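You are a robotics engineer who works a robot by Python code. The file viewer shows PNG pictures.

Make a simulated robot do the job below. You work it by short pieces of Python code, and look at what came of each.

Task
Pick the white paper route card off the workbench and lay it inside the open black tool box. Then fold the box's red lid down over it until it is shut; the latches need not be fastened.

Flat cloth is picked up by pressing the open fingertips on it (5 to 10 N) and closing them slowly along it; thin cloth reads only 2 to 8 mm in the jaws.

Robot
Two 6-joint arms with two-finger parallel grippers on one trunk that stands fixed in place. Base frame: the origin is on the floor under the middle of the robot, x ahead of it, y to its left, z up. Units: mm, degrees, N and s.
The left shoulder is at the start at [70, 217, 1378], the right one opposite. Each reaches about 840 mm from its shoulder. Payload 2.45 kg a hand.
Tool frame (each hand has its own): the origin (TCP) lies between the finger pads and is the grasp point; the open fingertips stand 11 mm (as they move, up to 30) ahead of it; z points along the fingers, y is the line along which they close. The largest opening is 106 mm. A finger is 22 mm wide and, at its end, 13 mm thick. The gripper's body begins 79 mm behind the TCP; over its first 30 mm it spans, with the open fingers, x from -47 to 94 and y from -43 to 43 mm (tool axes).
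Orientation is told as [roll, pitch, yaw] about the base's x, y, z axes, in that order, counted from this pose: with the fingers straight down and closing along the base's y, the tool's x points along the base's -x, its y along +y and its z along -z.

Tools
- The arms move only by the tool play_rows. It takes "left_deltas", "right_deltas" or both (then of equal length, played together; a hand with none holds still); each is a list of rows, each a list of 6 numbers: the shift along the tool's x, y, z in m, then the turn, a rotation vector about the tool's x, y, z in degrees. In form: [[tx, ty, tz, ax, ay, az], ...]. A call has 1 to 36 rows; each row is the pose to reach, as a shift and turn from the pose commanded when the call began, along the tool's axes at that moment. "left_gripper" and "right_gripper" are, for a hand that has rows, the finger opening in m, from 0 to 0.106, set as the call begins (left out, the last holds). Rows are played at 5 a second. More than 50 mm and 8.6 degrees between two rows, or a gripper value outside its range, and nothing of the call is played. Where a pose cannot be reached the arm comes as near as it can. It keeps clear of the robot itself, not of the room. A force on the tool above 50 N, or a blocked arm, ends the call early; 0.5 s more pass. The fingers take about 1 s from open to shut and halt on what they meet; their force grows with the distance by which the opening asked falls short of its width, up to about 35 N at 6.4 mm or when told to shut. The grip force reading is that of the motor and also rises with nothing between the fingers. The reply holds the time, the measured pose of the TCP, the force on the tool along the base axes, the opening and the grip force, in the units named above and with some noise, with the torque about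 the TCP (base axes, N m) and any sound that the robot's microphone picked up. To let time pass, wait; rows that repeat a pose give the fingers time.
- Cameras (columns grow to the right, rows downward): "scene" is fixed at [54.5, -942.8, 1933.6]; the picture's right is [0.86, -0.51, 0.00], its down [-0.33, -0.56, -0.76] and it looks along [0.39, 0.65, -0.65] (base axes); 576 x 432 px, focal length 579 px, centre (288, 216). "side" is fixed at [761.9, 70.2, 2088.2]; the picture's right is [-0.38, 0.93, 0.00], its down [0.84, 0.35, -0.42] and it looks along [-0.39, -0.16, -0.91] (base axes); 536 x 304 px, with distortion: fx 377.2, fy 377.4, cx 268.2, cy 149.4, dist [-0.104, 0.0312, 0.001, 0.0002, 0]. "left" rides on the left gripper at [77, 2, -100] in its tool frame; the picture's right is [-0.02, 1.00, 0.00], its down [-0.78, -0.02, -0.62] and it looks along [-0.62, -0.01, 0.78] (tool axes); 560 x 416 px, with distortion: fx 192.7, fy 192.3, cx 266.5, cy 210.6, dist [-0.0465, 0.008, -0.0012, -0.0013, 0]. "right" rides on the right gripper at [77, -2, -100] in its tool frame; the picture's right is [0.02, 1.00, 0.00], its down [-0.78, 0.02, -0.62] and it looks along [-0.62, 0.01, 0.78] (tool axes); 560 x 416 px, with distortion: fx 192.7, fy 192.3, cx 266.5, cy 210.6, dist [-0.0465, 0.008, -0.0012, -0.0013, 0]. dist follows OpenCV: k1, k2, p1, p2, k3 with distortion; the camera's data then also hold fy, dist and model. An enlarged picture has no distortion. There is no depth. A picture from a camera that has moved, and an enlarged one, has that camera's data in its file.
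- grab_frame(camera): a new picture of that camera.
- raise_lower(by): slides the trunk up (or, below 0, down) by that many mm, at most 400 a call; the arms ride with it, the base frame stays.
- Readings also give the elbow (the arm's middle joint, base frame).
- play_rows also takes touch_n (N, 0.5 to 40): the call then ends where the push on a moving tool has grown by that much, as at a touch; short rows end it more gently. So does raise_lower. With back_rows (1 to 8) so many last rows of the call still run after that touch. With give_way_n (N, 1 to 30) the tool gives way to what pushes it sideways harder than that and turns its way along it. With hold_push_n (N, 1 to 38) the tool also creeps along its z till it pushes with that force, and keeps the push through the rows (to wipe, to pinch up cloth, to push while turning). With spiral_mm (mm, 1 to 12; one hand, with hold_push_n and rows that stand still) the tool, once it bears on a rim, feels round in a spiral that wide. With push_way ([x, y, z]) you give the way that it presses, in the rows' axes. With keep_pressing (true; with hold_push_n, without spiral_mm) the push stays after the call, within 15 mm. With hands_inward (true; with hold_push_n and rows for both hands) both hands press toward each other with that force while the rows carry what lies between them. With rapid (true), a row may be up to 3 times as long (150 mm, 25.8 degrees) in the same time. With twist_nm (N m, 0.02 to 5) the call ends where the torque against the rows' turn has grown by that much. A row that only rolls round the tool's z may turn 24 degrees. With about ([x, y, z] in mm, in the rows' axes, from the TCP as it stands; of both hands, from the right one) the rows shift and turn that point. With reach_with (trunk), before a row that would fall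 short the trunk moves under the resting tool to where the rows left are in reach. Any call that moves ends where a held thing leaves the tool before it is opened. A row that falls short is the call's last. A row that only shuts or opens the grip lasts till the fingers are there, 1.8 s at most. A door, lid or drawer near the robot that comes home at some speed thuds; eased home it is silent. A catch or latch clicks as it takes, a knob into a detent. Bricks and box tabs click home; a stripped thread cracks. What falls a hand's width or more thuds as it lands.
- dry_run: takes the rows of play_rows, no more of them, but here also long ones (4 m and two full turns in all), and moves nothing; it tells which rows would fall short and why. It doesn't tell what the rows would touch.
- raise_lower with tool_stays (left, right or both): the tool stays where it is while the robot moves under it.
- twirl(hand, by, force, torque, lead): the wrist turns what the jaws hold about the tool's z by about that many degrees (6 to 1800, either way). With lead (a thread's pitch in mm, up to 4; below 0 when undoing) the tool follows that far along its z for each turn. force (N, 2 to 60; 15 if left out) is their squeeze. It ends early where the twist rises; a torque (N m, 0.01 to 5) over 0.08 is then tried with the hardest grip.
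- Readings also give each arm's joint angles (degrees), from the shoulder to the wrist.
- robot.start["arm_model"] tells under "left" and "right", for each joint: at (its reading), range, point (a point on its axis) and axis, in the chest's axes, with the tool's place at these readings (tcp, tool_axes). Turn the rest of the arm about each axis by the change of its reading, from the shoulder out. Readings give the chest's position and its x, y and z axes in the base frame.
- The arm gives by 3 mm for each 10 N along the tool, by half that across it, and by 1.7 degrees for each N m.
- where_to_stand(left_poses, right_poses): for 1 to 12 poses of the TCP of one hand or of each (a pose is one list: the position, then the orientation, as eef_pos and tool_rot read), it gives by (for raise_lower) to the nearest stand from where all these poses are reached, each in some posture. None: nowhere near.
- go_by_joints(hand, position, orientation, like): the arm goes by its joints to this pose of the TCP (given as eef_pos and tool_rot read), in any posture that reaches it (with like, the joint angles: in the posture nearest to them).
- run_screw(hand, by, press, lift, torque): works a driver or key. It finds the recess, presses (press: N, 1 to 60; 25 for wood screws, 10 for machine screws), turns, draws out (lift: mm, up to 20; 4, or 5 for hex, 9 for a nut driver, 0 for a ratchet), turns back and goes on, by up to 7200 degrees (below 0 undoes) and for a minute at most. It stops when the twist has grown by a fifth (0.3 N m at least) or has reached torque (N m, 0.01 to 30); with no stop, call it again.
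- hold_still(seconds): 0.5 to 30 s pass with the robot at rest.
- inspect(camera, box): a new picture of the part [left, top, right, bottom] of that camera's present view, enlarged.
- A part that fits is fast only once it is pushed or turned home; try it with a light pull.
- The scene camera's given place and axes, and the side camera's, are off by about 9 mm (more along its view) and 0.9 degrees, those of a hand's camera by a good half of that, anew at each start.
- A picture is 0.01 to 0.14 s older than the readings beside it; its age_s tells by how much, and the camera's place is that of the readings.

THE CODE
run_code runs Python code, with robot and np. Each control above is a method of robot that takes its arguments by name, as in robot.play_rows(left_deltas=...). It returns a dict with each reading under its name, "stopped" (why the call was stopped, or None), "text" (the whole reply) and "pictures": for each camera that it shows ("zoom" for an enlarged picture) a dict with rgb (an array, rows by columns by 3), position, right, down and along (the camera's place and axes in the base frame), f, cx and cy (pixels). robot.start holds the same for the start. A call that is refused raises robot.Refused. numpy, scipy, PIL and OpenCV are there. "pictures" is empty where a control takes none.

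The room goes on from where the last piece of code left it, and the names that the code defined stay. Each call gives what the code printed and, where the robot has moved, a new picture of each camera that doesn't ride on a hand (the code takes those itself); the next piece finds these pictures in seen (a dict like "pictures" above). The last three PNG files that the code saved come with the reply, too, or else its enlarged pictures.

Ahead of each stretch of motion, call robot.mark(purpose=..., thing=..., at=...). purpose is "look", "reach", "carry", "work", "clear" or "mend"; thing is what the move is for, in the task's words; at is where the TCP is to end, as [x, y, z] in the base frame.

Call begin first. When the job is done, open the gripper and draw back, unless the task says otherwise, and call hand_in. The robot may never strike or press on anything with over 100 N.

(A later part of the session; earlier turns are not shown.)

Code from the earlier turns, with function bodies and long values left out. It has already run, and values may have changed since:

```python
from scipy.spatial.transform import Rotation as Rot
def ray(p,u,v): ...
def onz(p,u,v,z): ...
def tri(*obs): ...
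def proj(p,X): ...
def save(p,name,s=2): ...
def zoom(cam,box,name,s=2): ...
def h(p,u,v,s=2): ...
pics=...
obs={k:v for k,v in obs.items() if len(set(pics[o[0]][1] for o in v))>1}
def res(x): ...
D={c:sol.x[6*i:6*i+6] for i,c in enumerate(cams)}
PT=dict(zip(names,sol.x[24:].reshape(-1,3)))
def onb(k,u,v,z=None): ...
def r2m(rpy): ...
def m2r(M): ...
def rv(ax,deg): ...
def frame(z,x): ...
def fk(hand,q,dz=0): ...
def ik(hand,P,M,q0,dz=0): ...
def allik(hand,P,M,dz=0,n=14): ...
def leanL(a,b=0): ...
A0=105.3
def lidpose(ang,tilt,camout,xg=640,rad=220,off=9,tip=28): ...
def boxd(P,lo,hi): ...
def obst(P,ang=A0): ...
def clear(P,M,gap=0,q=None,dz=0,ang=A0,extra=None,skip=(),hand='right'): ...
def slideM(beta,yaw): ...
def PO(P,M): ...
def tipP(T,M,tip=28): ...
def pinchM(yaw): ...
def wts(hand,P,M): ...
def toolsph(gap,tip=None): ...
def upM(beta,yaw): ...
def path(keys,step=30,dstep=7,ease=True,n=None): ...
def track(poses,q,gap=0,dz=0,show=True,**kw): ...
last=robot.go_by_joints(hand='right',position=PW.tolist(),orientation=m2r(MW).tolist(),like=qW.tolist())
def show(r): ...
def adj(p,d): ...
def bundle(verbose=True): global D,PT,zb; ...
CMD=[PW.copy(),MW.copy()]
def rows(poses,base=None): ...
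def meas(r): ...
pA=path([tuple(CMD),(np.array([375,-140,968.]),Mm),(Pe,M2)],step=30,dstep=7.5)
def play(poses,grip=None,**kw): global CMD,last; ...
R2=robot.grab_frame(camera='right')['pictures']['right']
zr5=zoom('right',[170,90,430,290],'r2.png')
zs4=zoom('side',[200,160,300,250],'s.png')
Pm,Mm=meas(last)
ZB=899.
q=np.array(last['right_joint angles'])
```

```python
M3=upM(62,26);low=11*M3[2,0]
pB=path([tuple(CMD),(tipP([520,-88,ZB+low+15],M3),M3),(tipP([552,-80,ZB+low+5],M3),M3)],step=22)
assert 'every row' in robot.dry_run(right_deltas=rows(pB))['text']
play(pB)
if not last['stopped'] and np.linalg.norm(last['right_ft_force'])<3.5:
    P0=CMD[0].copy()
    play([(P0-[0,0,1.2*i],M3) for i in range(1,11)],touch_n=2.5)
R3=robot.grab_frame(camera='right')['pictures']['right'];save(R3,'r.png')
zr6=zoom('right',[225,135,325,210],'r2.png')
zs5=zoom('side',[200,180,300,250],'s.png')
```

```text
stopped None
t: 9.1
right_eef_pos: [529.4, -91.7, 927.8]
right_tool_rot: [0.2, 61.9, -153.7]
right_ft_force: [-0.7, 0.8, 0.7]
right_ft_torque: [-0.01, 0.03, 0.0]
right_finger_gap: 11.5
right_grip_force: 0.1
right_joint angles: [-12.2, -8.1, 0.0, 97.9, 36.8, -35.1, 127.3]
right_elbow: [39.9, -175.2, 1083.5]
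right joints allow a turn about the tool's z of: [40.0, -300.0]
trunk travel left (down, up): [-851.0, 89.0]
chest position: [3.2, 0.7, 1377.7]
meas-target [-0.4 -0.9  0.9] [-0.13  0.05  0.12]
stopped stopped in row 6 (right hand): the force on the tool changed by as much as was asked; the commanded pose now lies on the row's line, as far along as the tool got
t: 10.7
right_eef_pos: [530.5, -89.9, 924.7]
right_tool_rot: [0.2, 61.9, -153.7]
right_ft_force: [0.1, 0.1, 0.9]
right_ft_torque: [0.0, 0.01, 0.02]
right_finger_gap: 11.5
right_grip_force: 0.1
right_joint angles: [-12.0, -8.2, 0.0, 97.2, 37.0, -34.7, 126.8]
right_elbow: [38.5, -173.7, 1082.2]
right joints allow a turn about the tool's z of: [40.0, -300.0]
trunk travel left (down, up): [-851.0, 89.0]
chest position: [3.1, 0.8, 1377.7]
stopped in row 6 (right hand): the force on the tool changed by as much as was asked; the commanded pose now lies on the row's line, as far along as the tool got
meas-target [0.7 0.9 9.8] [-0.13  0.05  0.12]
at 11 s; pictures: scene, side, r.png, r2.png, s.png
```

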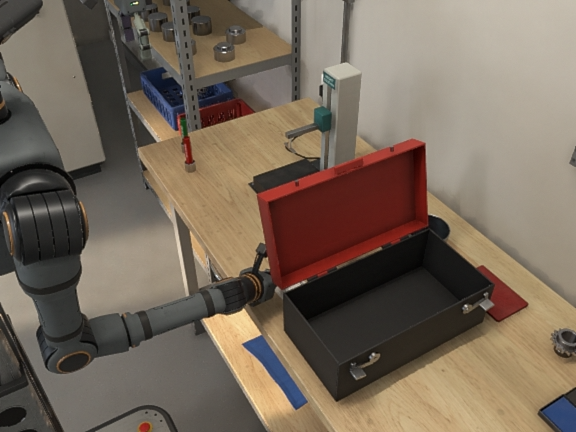

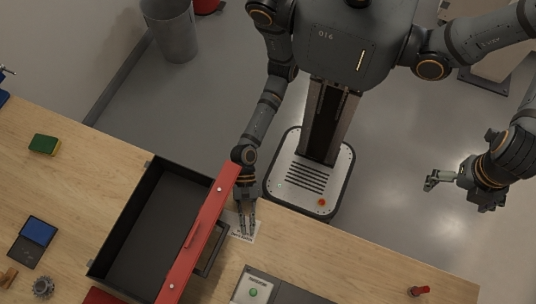

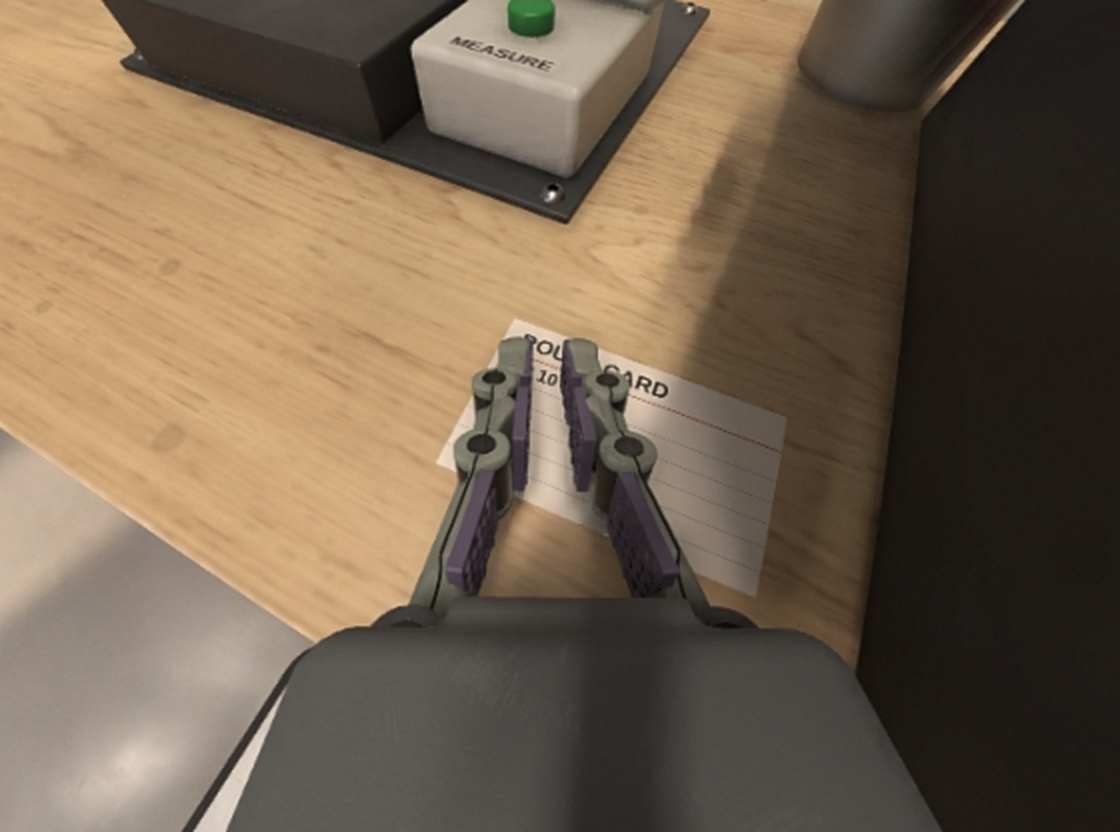

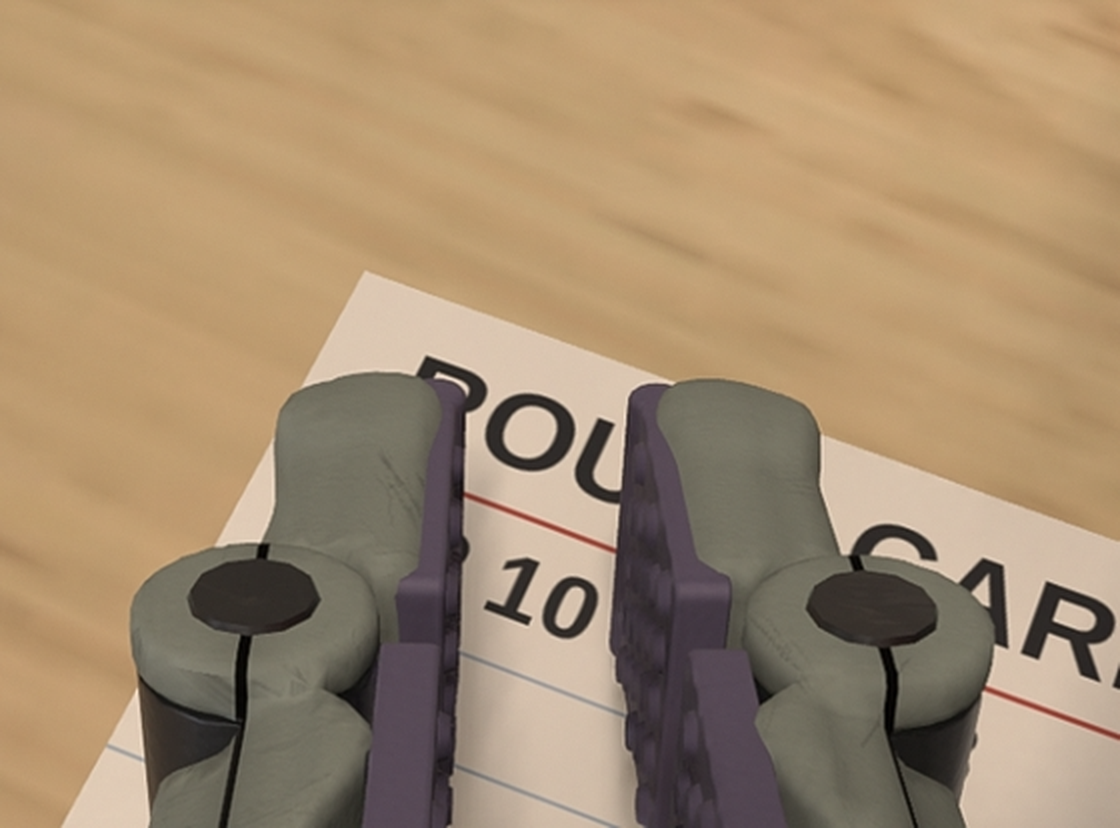

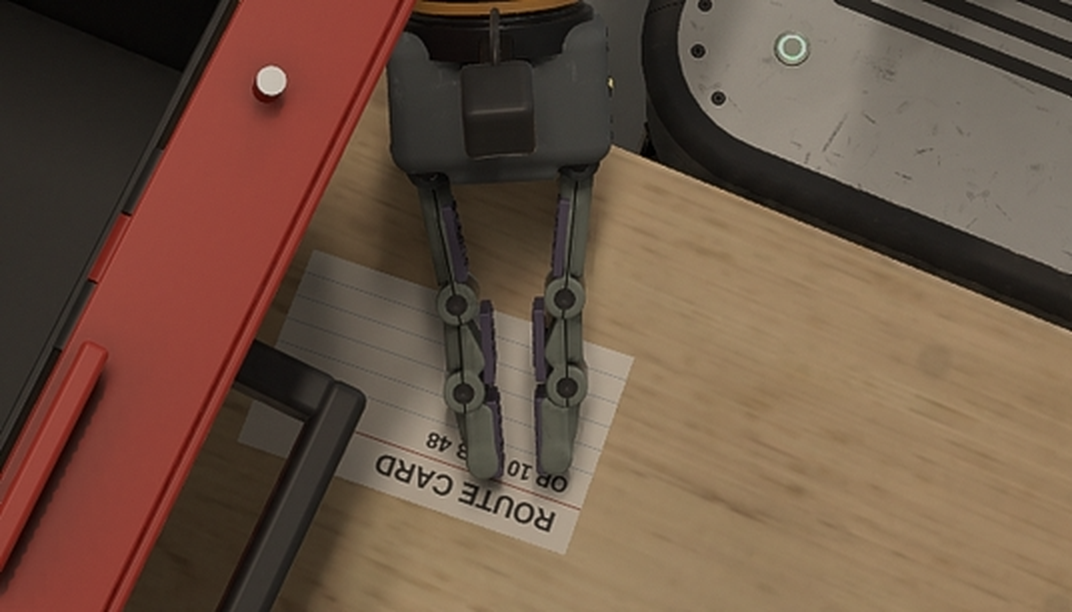

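```python
robot.mark(purpose='work',thing='route card',at=[423,-105,924])
Pt=CMD[0].copy();CMD=[np.array([P0[0],P0[1],Pt[2]]),M3.copy()];Ps=CMD[0].copy()
dirv=np.array([-107,-15,0.])
fr=[0,0,.02,.06,.12,.19,.26,.33,.40,.45]
play([(Ps+dirv*f,M3) for f in fr],hold_push_n=4,push_way=(M3.T@[0,0,-1]).tolist())
R4=robot.grab_frame(camera='right')['pictures']['right'];save(R4,'r.png')
zs6=zoom('side',[200,180,300,250],'s.png')
```

```text
stopped None
t: 13.2
right_eef_pos: [482.2, -96.0, 924.6]
right_tool_rot: [0.3, 62.2, -153.5]
right_ft_force: [0.4, -0.7, 4.3]
right_ft_torque: [0.05, -0.11, -0.01]
right_finger_gap: 11.5
right_grip_force: 0.2
right_joint angles: [-21.0, -8.2, 0.0, 104.5, 40.5, -34.0, 123.0]
right_elbow: [-9.8, -173.9, 1094.8]
right joints allow a turn about the tool's z of: [50.0, -290.0]
trunk travel left (down, up): [-851.0, 89.0]
chest position: [2.2, 1.3, 1377.4]
meas-target [ 0.6  1.6 -0.1] [-0.04 -0.24  0.23]
at 13 s; pictures: scene, side, r.png, s.png
```

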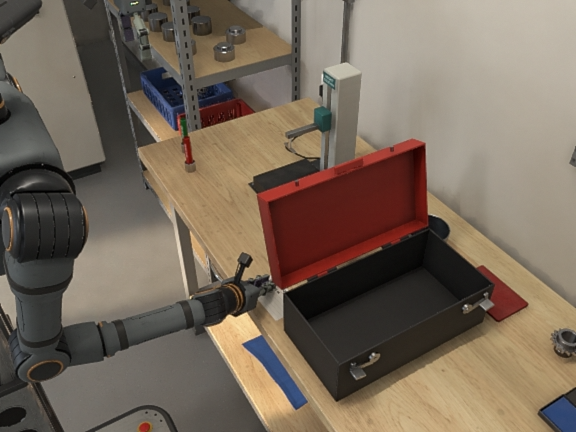

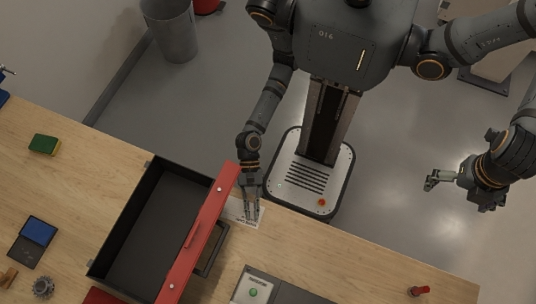

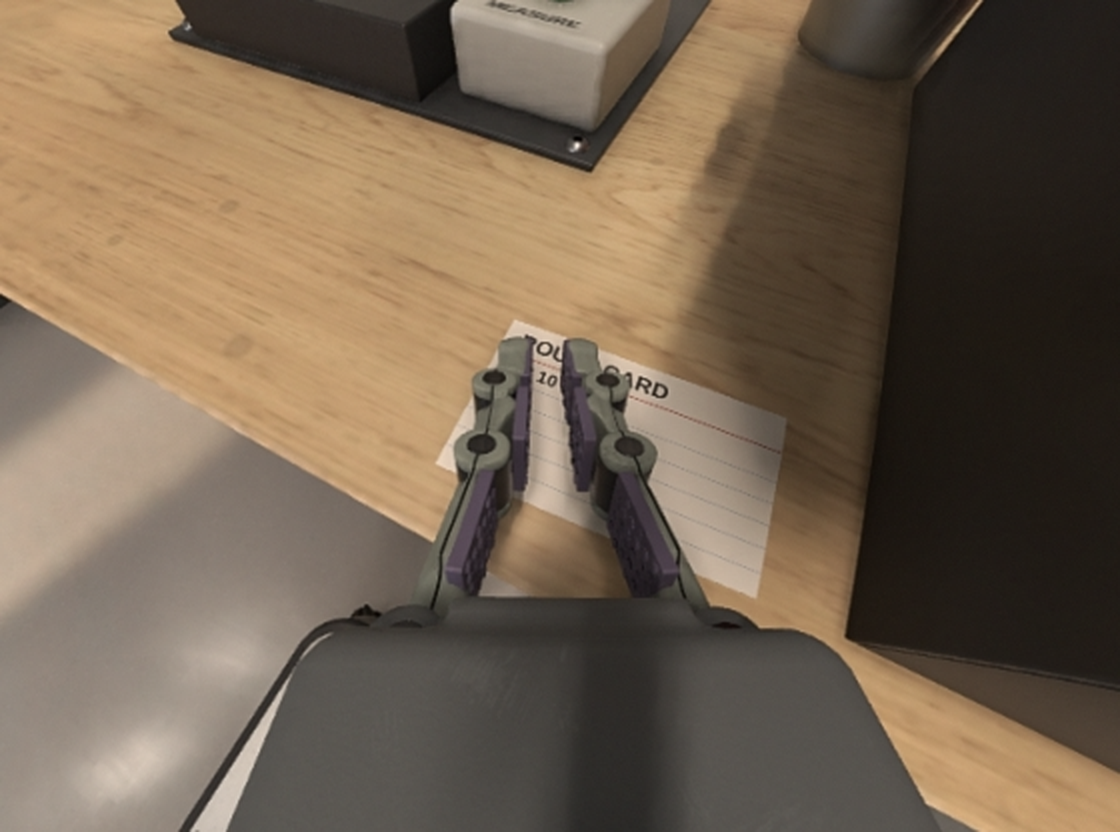

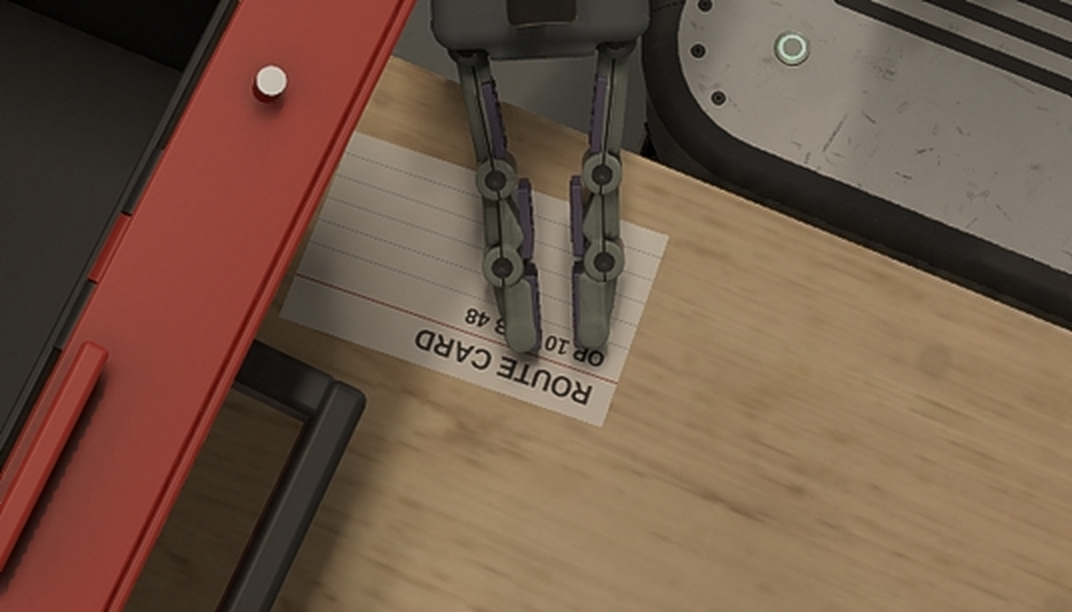

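```python
pics.update({'zs6':(zs6,'S'),'R4':(R4,'R'),'R3':(R3,'R')})
ZB=900.
print('side NL,FL,FR',onb('zs6',669,236,ZB),onb('zs6',601,427,ZB),onb('zs6',279,316,ZB))
print('edge',onb('zs6',390,53,ZB),onb('zs6',660,163,ZB),onb('zs6',1071,329,ZB))
cs=np.array([onb('R4',u,v,ZB) for u,v in((436,464),(514,320),(787,419),(757,598))]);print(cs,cs.mean(0))
print('edge',onb('R4',0,295,ZB),onb('R4',430,541,ZB),onb('R4',525,595,ZB),onb('R4',930,804,ZB))
```

```text
side NL,FL,FR [450.5 -64.  900. ] [526.6 -58.9 900. ] [ 535.2 -185.7  900. ]
edge [ 425.7 -191.4  900. ] [425.6 -78.3 900. ] [425.   87.6 900. ]
[[ 449.5  -63.8  900. ]
 [ 525.1  -58.3  900. ]
 [ 534.2 -185.7  900. ]
 [ 458.4 -190.9  900. ]] [ 491.8  -124.67  900.  ]
edge [423.5 172.2 900. ] [423.8 -77.5 900. ] [ 423.2 -116.4  900. ] [ 424.1 -256.2  900. ]
at 13 s; pictures: none, as the robot has not moved
```

```python
CMD=[np.r_[(Ps+dirv*.45)[:2],924.],M3.copy()];P1=CMD[0].copy()
d2=np.array([-58.5,-9,0.]);fr=[.05,.16,.3,.44,.58,.71,.83,.92,.98,1]
pC=[(P1+d2*f,M3) for f in fr]
print(robot.dry_run(right_deltas=rows(pC))['text'])
play(pC,hold_push_n=4,push_way=(M3.T@[0,0,-1]).tolist())
R5=robot.grab_frame(camera='right')['pictures']['right'];save(R5,'r.png')
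zs7=zoom('side',[205,165,305,230],'s.png')
zc7=zoom('scene',[200,260,310,345],'c.png')
```

```text
every row is in reach
stopped None
t: 15.6
right_eef_pos: [424.4, -105.1, 923.9]
right_tool_rot: [0.4, 62.1, -153.5]
right_ft_force: [0.7, 0.1, 3.9]
right_ft_torque: [0.03, -0.12, -0.03]
right_finger_gap: 11.5
right_grip_force: 0.0
right_joint angles: [-31.9, -7.3, 0.0, 111.9, 46.7, -32.3, 117.2]
right_elbow: [-60.0, -180.1, 1110.4]
right joints allow a turn about the tool's z of: [50.0, -290.0]
trunk travel left (down, up): [-851.0, 89.0]
chest position: [2.0, 1.3, 1377.4]
meas-target [ 1.3  1.5 -0.1] [-0.12 -0.17  0.15]
at 16 s; pictures: scene, side, r.png, s.png, c.png
```

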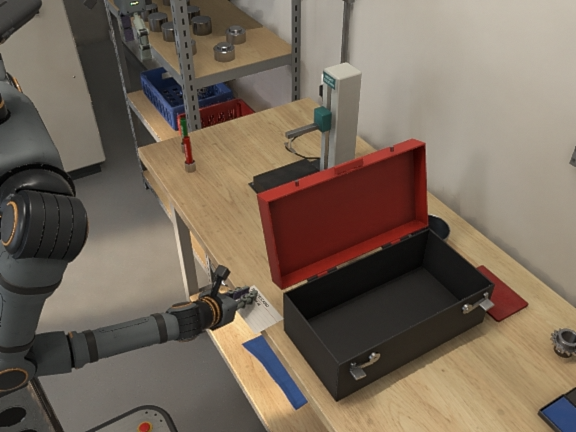

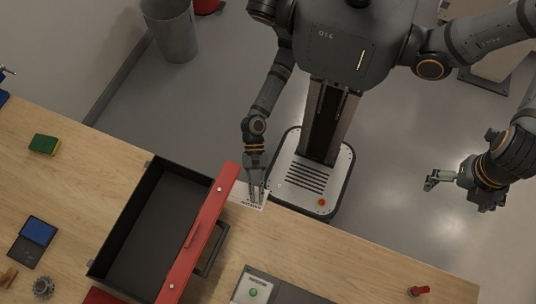

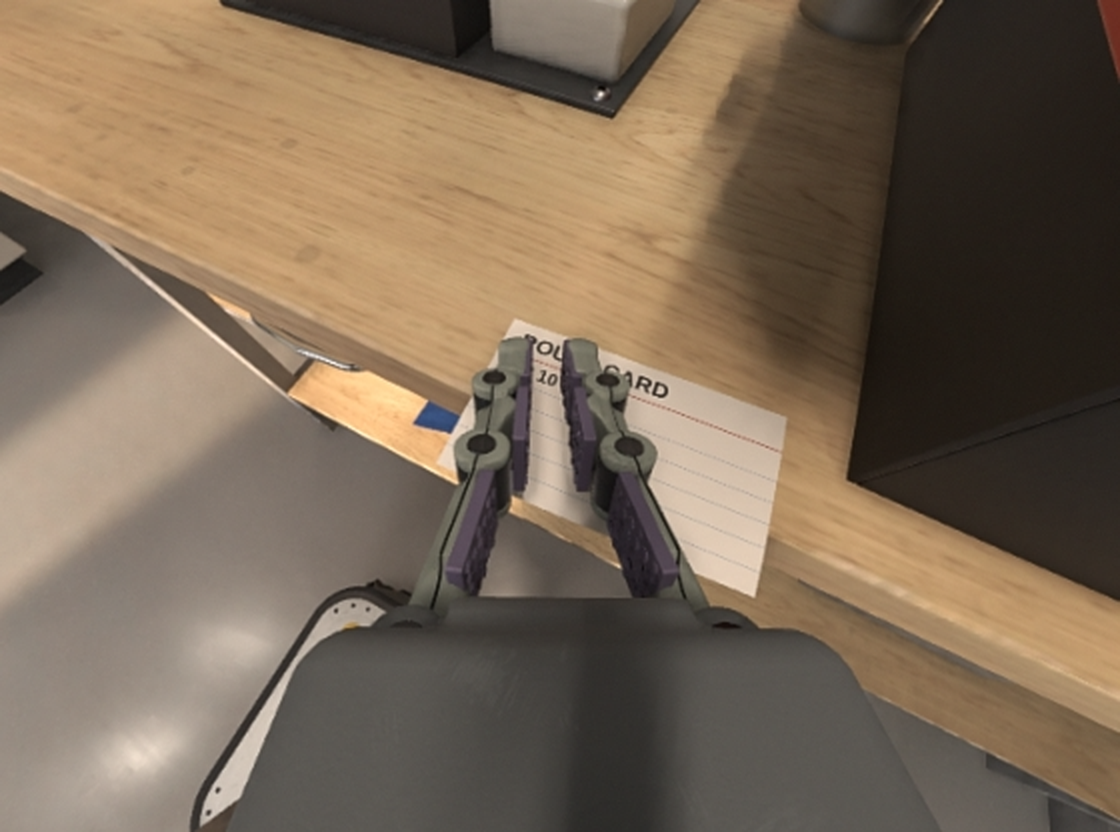

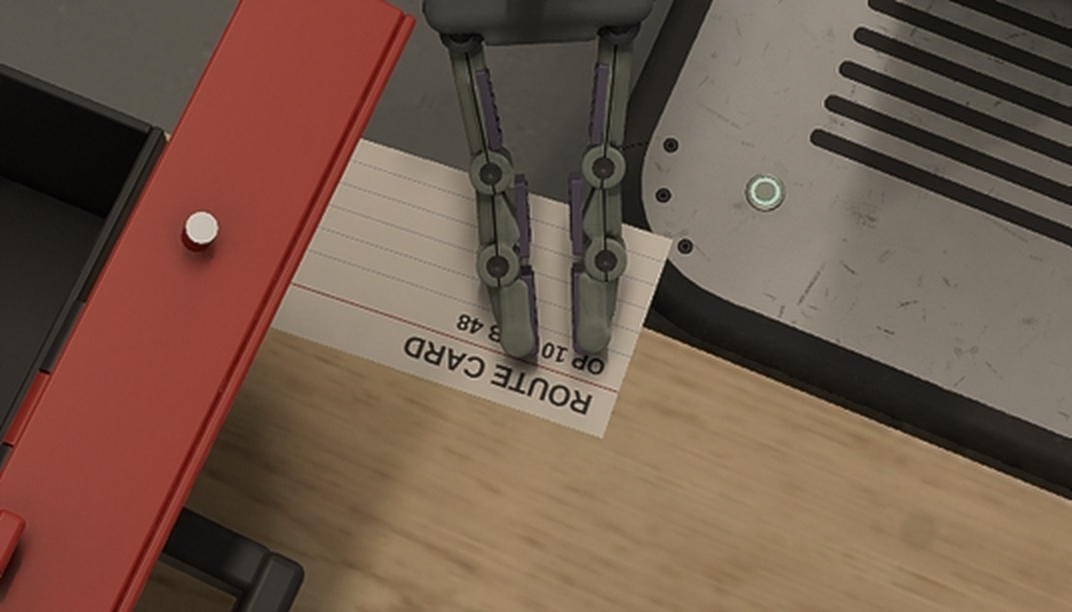

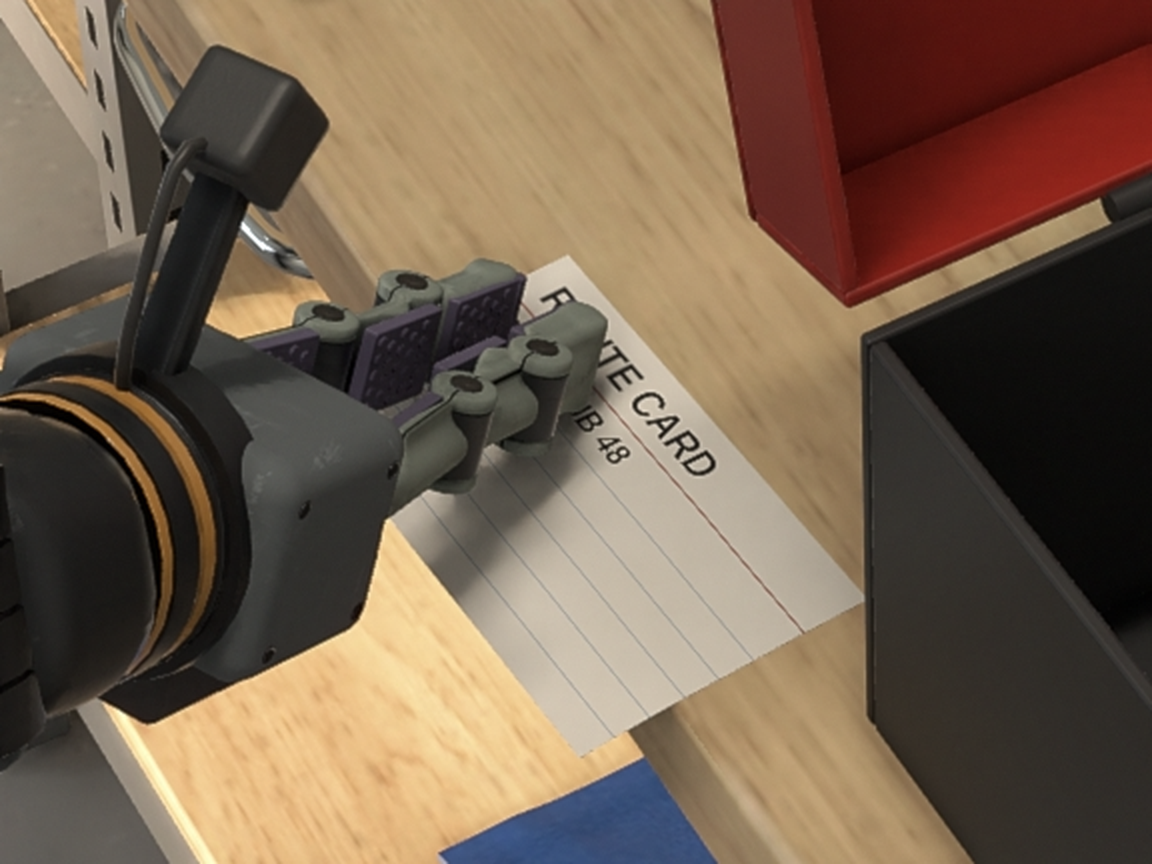

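```python
pics.update({'zs7':(zs7,'S'),'R5':(R5,'R'),'zc7':(zc7,'C')})
cs=np.array([onb('R5',u,v,ZB) for u,v in((436,463),(514,319),(787,418),(756,597))]);print(cs,cs.mean(0))
print(onb('zs7',673,239,ZB),onb('zs7',602,438,ZB),onb('zc7',568,255,ZB),onb('zc7',581,758,ZB))
_ob=obst
CARD=True
def obst(P,ang=A0):
    o=_ob(P,ang);o['bench']=boxd(P,[424.5,-1500,ZB-40],[1100,600,ZB])
    if CARD:o['card']=boxd(P,[392,-200,ZB],[476,-67,ZB+.3])
    return o
Mp=pinchM(23)
def oriM(beta,yaw,roll): return slideM(beta,yaw)@rv([0,0,1],roll)
CMD=[np.r_[(P1+d2)[:2],923.3],M3.copy()]
T0=CMD[0]+28*M3[:,2]
keys=[(T0,M3),(T0+[-1,0,12],oriM(63,27,177)),([420,-108,936],oriM(70,30,152)),([385,-128,931],oriM(79,29,122)),([368,-142,912],oriM(87,25,99)),([374,-143,900.5],Mp)]
pD=[(tipP(T,M),M) for T,M in path([(np.array(T,float),M) for T,M in keys],step=18,dstep=7.5)]
track(pD,np.array(last['right_joint angles']),26);print(robot.dry_run(right_deltas=rows(pD+[(tipP([415,-125,900],Mp),Mp)]))['text'])
```

```text
[[ 391.2  -73.1  900. ]
 [ 465.7  -67.6  900. ]
 [ 474.7 -193.2  900. ]
 [ 399.8 -197.9  900. ]] [ 432.85 -132.95  900.  ]
[392.1 -72.9 900. ] [468.3 -67.6 900. ] [467.3 -69.3 900. ] [ 400.2 -203.1  900. ]
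   [ 423. -107.  932.] [-33.  -7. 113.  47. -33. 116.] err 0.0 ('card', 10.5)
   [ 419. -108.  939.] [-33.  -5. 114.  52. -33. 108.] err 0.0 ('card', 16.9)
   [ 413. -112.  943.] [-35.  -3. 115.  58. -32.  97.] err 0.0 ('card', 19.7)
   [ 406. -116.  945.] [-36.  -0. 115.  65. -30.  86.] err 0.0 ('card', 20.3)
   [ 398. -121.  946.] [-37.   2. 114.  73. -29.  73.] err 0.0 ('card', 19.3)
   [ 391. -125.  945.] [-38.   3. 113.  82. -28.  58.] err 0.0 ('card', 17.1)
   [ 382. -129.  943.] [-40.   5. 112.  93. -27.  42.] err 0.0 ('card', 14.6)
   [ 373. -135.  941.] [-41.   6. 110. 104. -27.  25.] err 0.0 ('card', 14.4)
   [ 364. -139.  938.] [-42.   7. 109. 115. -28.   7.] err 0.0 ('card', 16.2)
   [ 357. -144.  934.] [-43.   7. 106. 125. -30.  -9.] err 0.0 ('card', 18.4)
   [ 350. -148.  928.] [-43.   7. 103. 134. -33. -25.] err 0.0 ('card', 21.3)
   [ 345. -152.  920.] [-42.   7.  99. 141. -36. -39.] err 0.0 ('card', 24.2)
   [ 343. -154.  912.] [-41.   5.  95. 145. -40. -51.] err 0.0 ('card', 25.3)
   [ 346. -154.  905.] [-39.   4.  91. 148. -42. -59.] err 0.0 ('card', 23.9)
   [ 348. -154.  900.] [-37.   4.  89. 149. -44. -64.] err 0.0 ('card', 23.3)
every row is in reach
at 16 s; pictures: scene, side
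```

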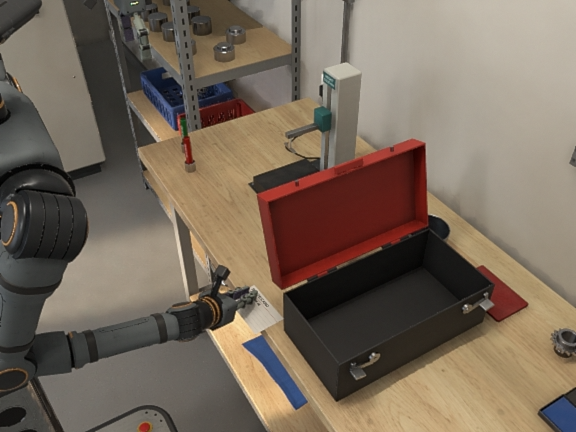

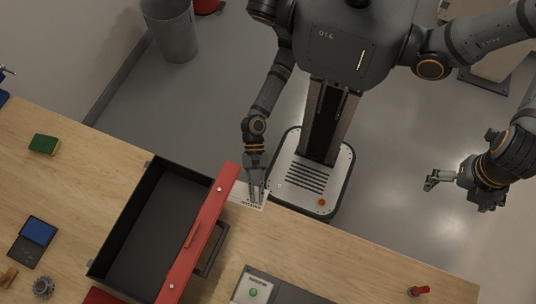

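```python
robot.mark(purpose='reach',thing='route card',at=[389,-136,900])
Pc=CMD[0].copy()
play([(Pc+[0,0,3],M3),(Pc+[0,0,9],M3)])
T0=CMD[0]+28*M3[:,2]
keys=[(T0,M3),([420,-108,937],oriM(70,30,152)),([385,-128,931],oriM(79,29,122)),([369,-142,912],oriM(87,25,99)),([376,-142,900.5],Mp)]
pD=[(tipP(T,M),M) for T,M in path([(np.array(T,float),M) for T,M in keys],step=18,dstep=6.5)]
assert min(clear(P,M,26)[1] for P,M in pD)>8
assert 'every row' in robot.dry_run(right_deltas=rows(pD))['text']
play(pD,grip=26)
R6=robot.grab_frame(camera='right')['pictures']['right'];save(R6,'r.png')
zr8=zoom('right',[185,110,365,280],'r2.png')
zs8=zoom('side',[205,155,305,220],'s.png')
```

```text
stopped None
t: 16.6
right_eef_pos: [421.9, -105.1, 930.7]
right_tool_rot: [0.1, 61.8, -153.7]
right_ft_force: [-1.0, 0.5, 0.3]
right_ft_torque: [0.04, -0.02, -0.04]
right_finger_gap: 11.5
right_grip_force: 0.2
right_joint angles: [-32.6, -8.0, 0.0, 113.7, 44.7, -33.5, 118.6]
right_elbow: [-63.4, -176.6, 1115.9]
right joints allow a turn about the tool's z of: [50.0, -290.0]
trunk travel left (down, up): [-851.0, 89.0]
chest position: [2.2, 1.2, 1377.3]
meas-target [-1.2  1.5 -1.6] [-0.13  0.16  0.21]
stopped None
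t: 20.5
right_eef_pos: [350.7, -151.3, 900.3]
right_tool_rot: [89.8, 0.0, -67.1]
right_ft_force: [-0.6, -0.3, -0.3]
right_ft_torque: [0.01, 0.0, 0.01]
right_finger_gap: 25.8
right_grip_force: 0.1
right_joint angles: [-37.2, 3.5, 0.0, 89.2, 149.0, -43.4, -63.4]
right_elbow: [-85.1, -233.9, 1120.8]
right joints allow a turn about the tool's z of: [230.0, -110.0]
trunk travel left (down, up): [-851.0, 89.0]
chest position: [2.0, 0.8, 1377.3]
meas-target [ 0.5  1.6 -0.2] [-0.08  0.18 -0.1 ]
at 20 s; pictures: scene, side, r.png, r2.png, s.png
```

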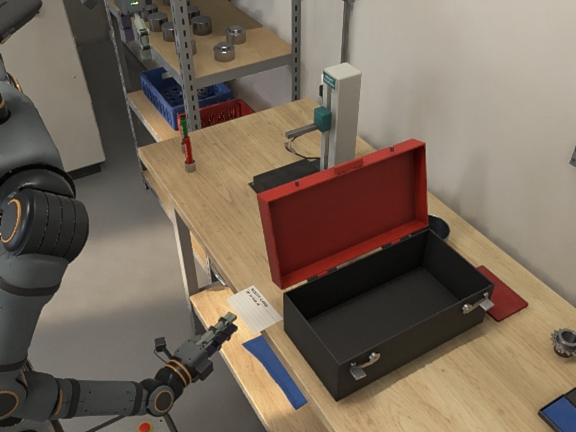

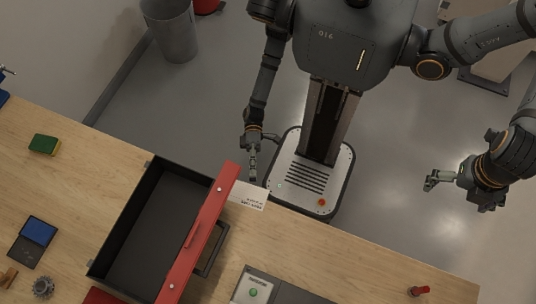

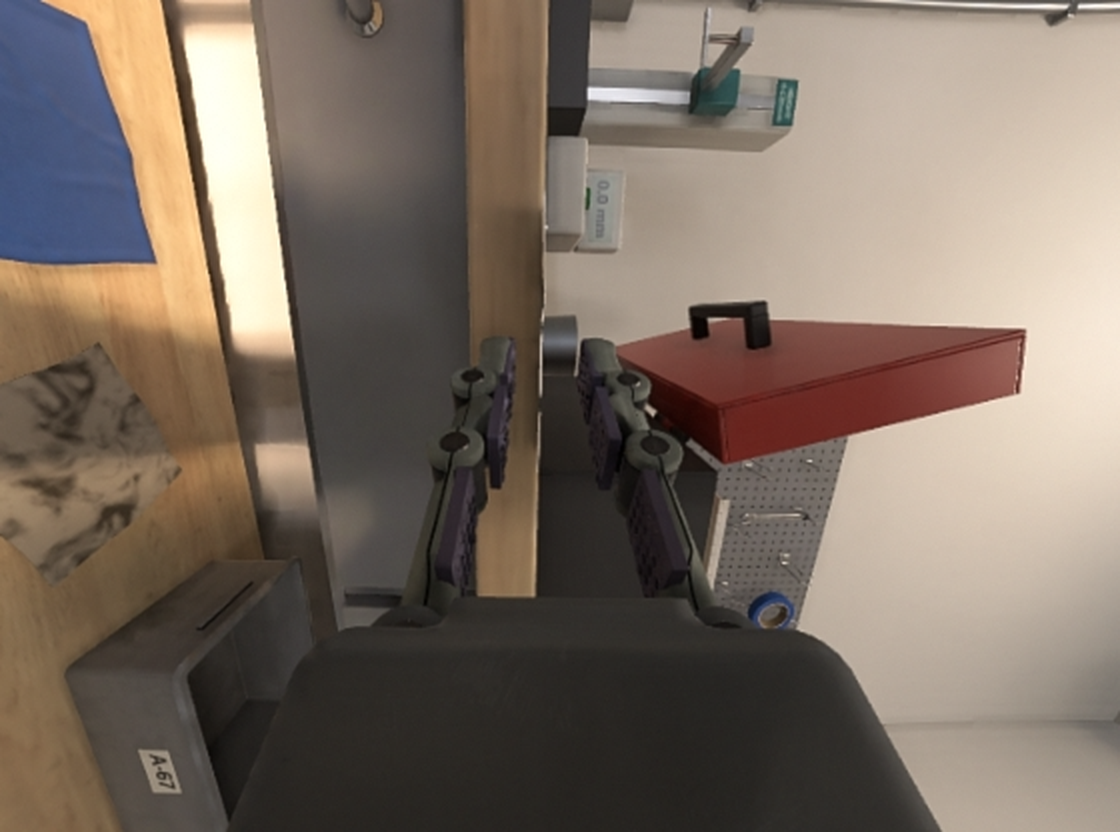

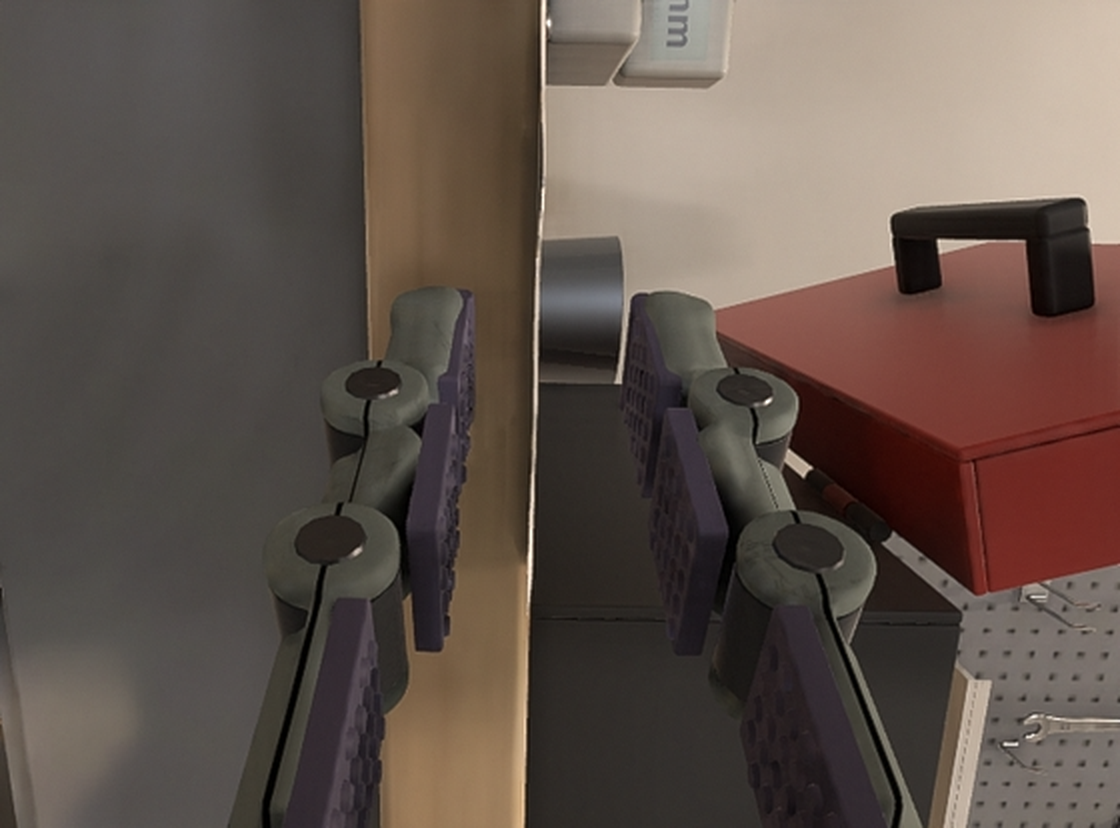

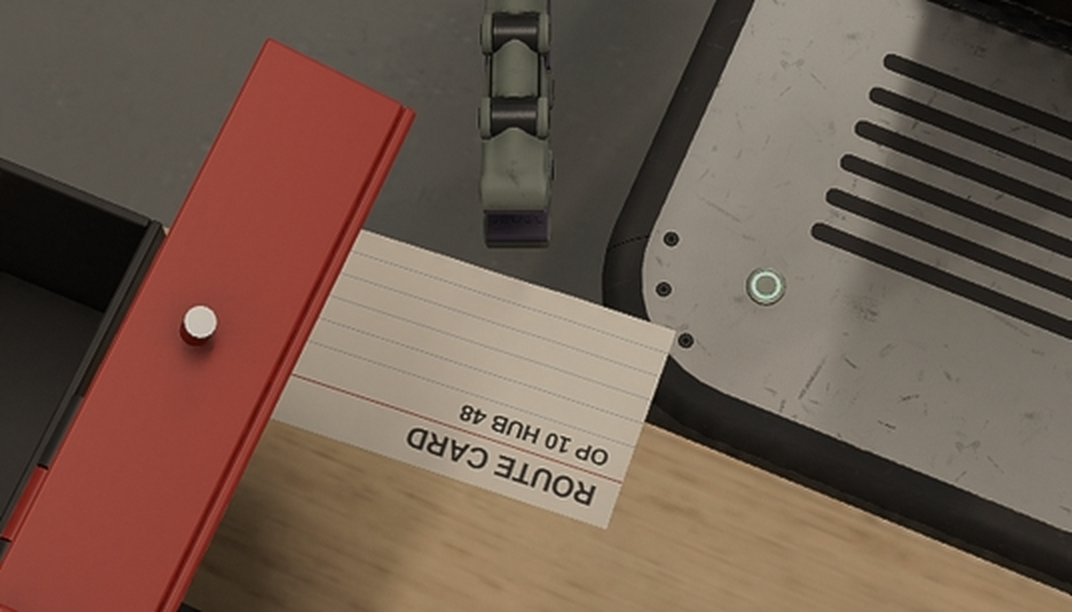

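```python
pics.update({'zs8':(zs8,'S')})
print('lower pad tip',onb('zs8',486,241,887.4),onb('zs8',547,240,887.4),'upper',onb('zs8',486,210,913.2),onb('zs8',547,209,913.2))
print('edge',onb('zs8',647,424,899),onb('zs8',1071,592,899),'card',onb('zs8',677,330,899),onb('zs8',362,229,899))
Pm,Mm=meas(last);print(Pm+28*Mm[:,2]-10.5*Mm[:,0],Pm+28*Mm[:,2]+10.5*Mm[:,0])
```

```text
lower pad tip [ 382.5 -150.2  887.4] [ 373.5 -130.1  887.4] upper [ 380.  -150.2  913.2] [ 371.2 -130.5  913.2]
edge [426.2 -68.7 899. ] [424.5  88.4 899. ] card [390.3 -72.4 899. ] [ 399.3 -190.8  899. ]
[ 380.58 -150.08  900.2 ] [ 372.41 -130.73  900.2 ]
at 20 s; pictures: none, as the robot has not moved
```

```python
Pc=CMD[0].copy();Pg=np.array([388.5,-136.5,898.8])
pE=[(Pc+(Pg-Pc)*f,Mp) for f in (.12,.36,.62,.83,.95,1)]
play(pE)
if not last['stopped'] and np.linalg.norm(last['right_ft_force'])<3.5:
    play([(Pg,Mp)],grip=0)
R7=robot.grab_frame(camera='right')['pictures']['right']
zr9=zoom('right',[185,90,365,280],'r2.png')
zs9=zoom('side',[205,155,305,220],'s.png')
zc9=zoom('scene',[200,260,310,345],'c.png')
```

```text
stopped None
t: 22.1
right_eef_pos: [389.1, -135.2, 897.4]
right_tool_rot: [89.8, 0.1, -67.1]
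right_ft_force: [0.1, 0.1, -0.5]
right_ft_torque: [-0.01, 0.04, -0.02]
right_finger_gap: 25.8
right_grip_force: 0.0
right_joint angles: [-31.3, 0.6, 0.0, 86.2, 144.1, -41.0, -60.8]
right_elbow: [-59.6, -221.7, 1105.6]
right joints allow a turn about the tool's z of: [230.0, -110.0]
trunk travel left (down, up): [-851.0, 89.0]
chest position: [2.2, 0.9, 1377.3]
meas-target [ 0.6  1.3 -1.4] [ 0.01  0.22 -0.1 ]
stopped None
t: 23.0
right_eef_pos: [389.3, -135.4, 897.8]
right_tool_rot: [89.7, 0.1, -67.1]
right_ft_force: [-0.7, 0.1, 1.0]
right_mean force: [-0.24, 0.04, 0.14]
right_ft_torque: [0.0, 0.02, 0.01]
right_finger_gap: 1.7
right_grip_force: 35.1
right_joint angles: [-31.3, 0.6, 0.0, 86.3, 144.0, -40.8, -60.7]
right_elbow: [-59.6, -221.7, 1105.6]
right joints allow a turn about the tool's z of: [230.0, -110.0]
trunk travel left (down, up): [-851.0, 89.0]
chest position: [1.9, 0.9, 1377.4]
meas-target [ 0.8  1.1 -1. ] [-0.02  0.32 -0.1 ]
at 23 s; pictures: scene, side, r2.png, s.png, c.png
```

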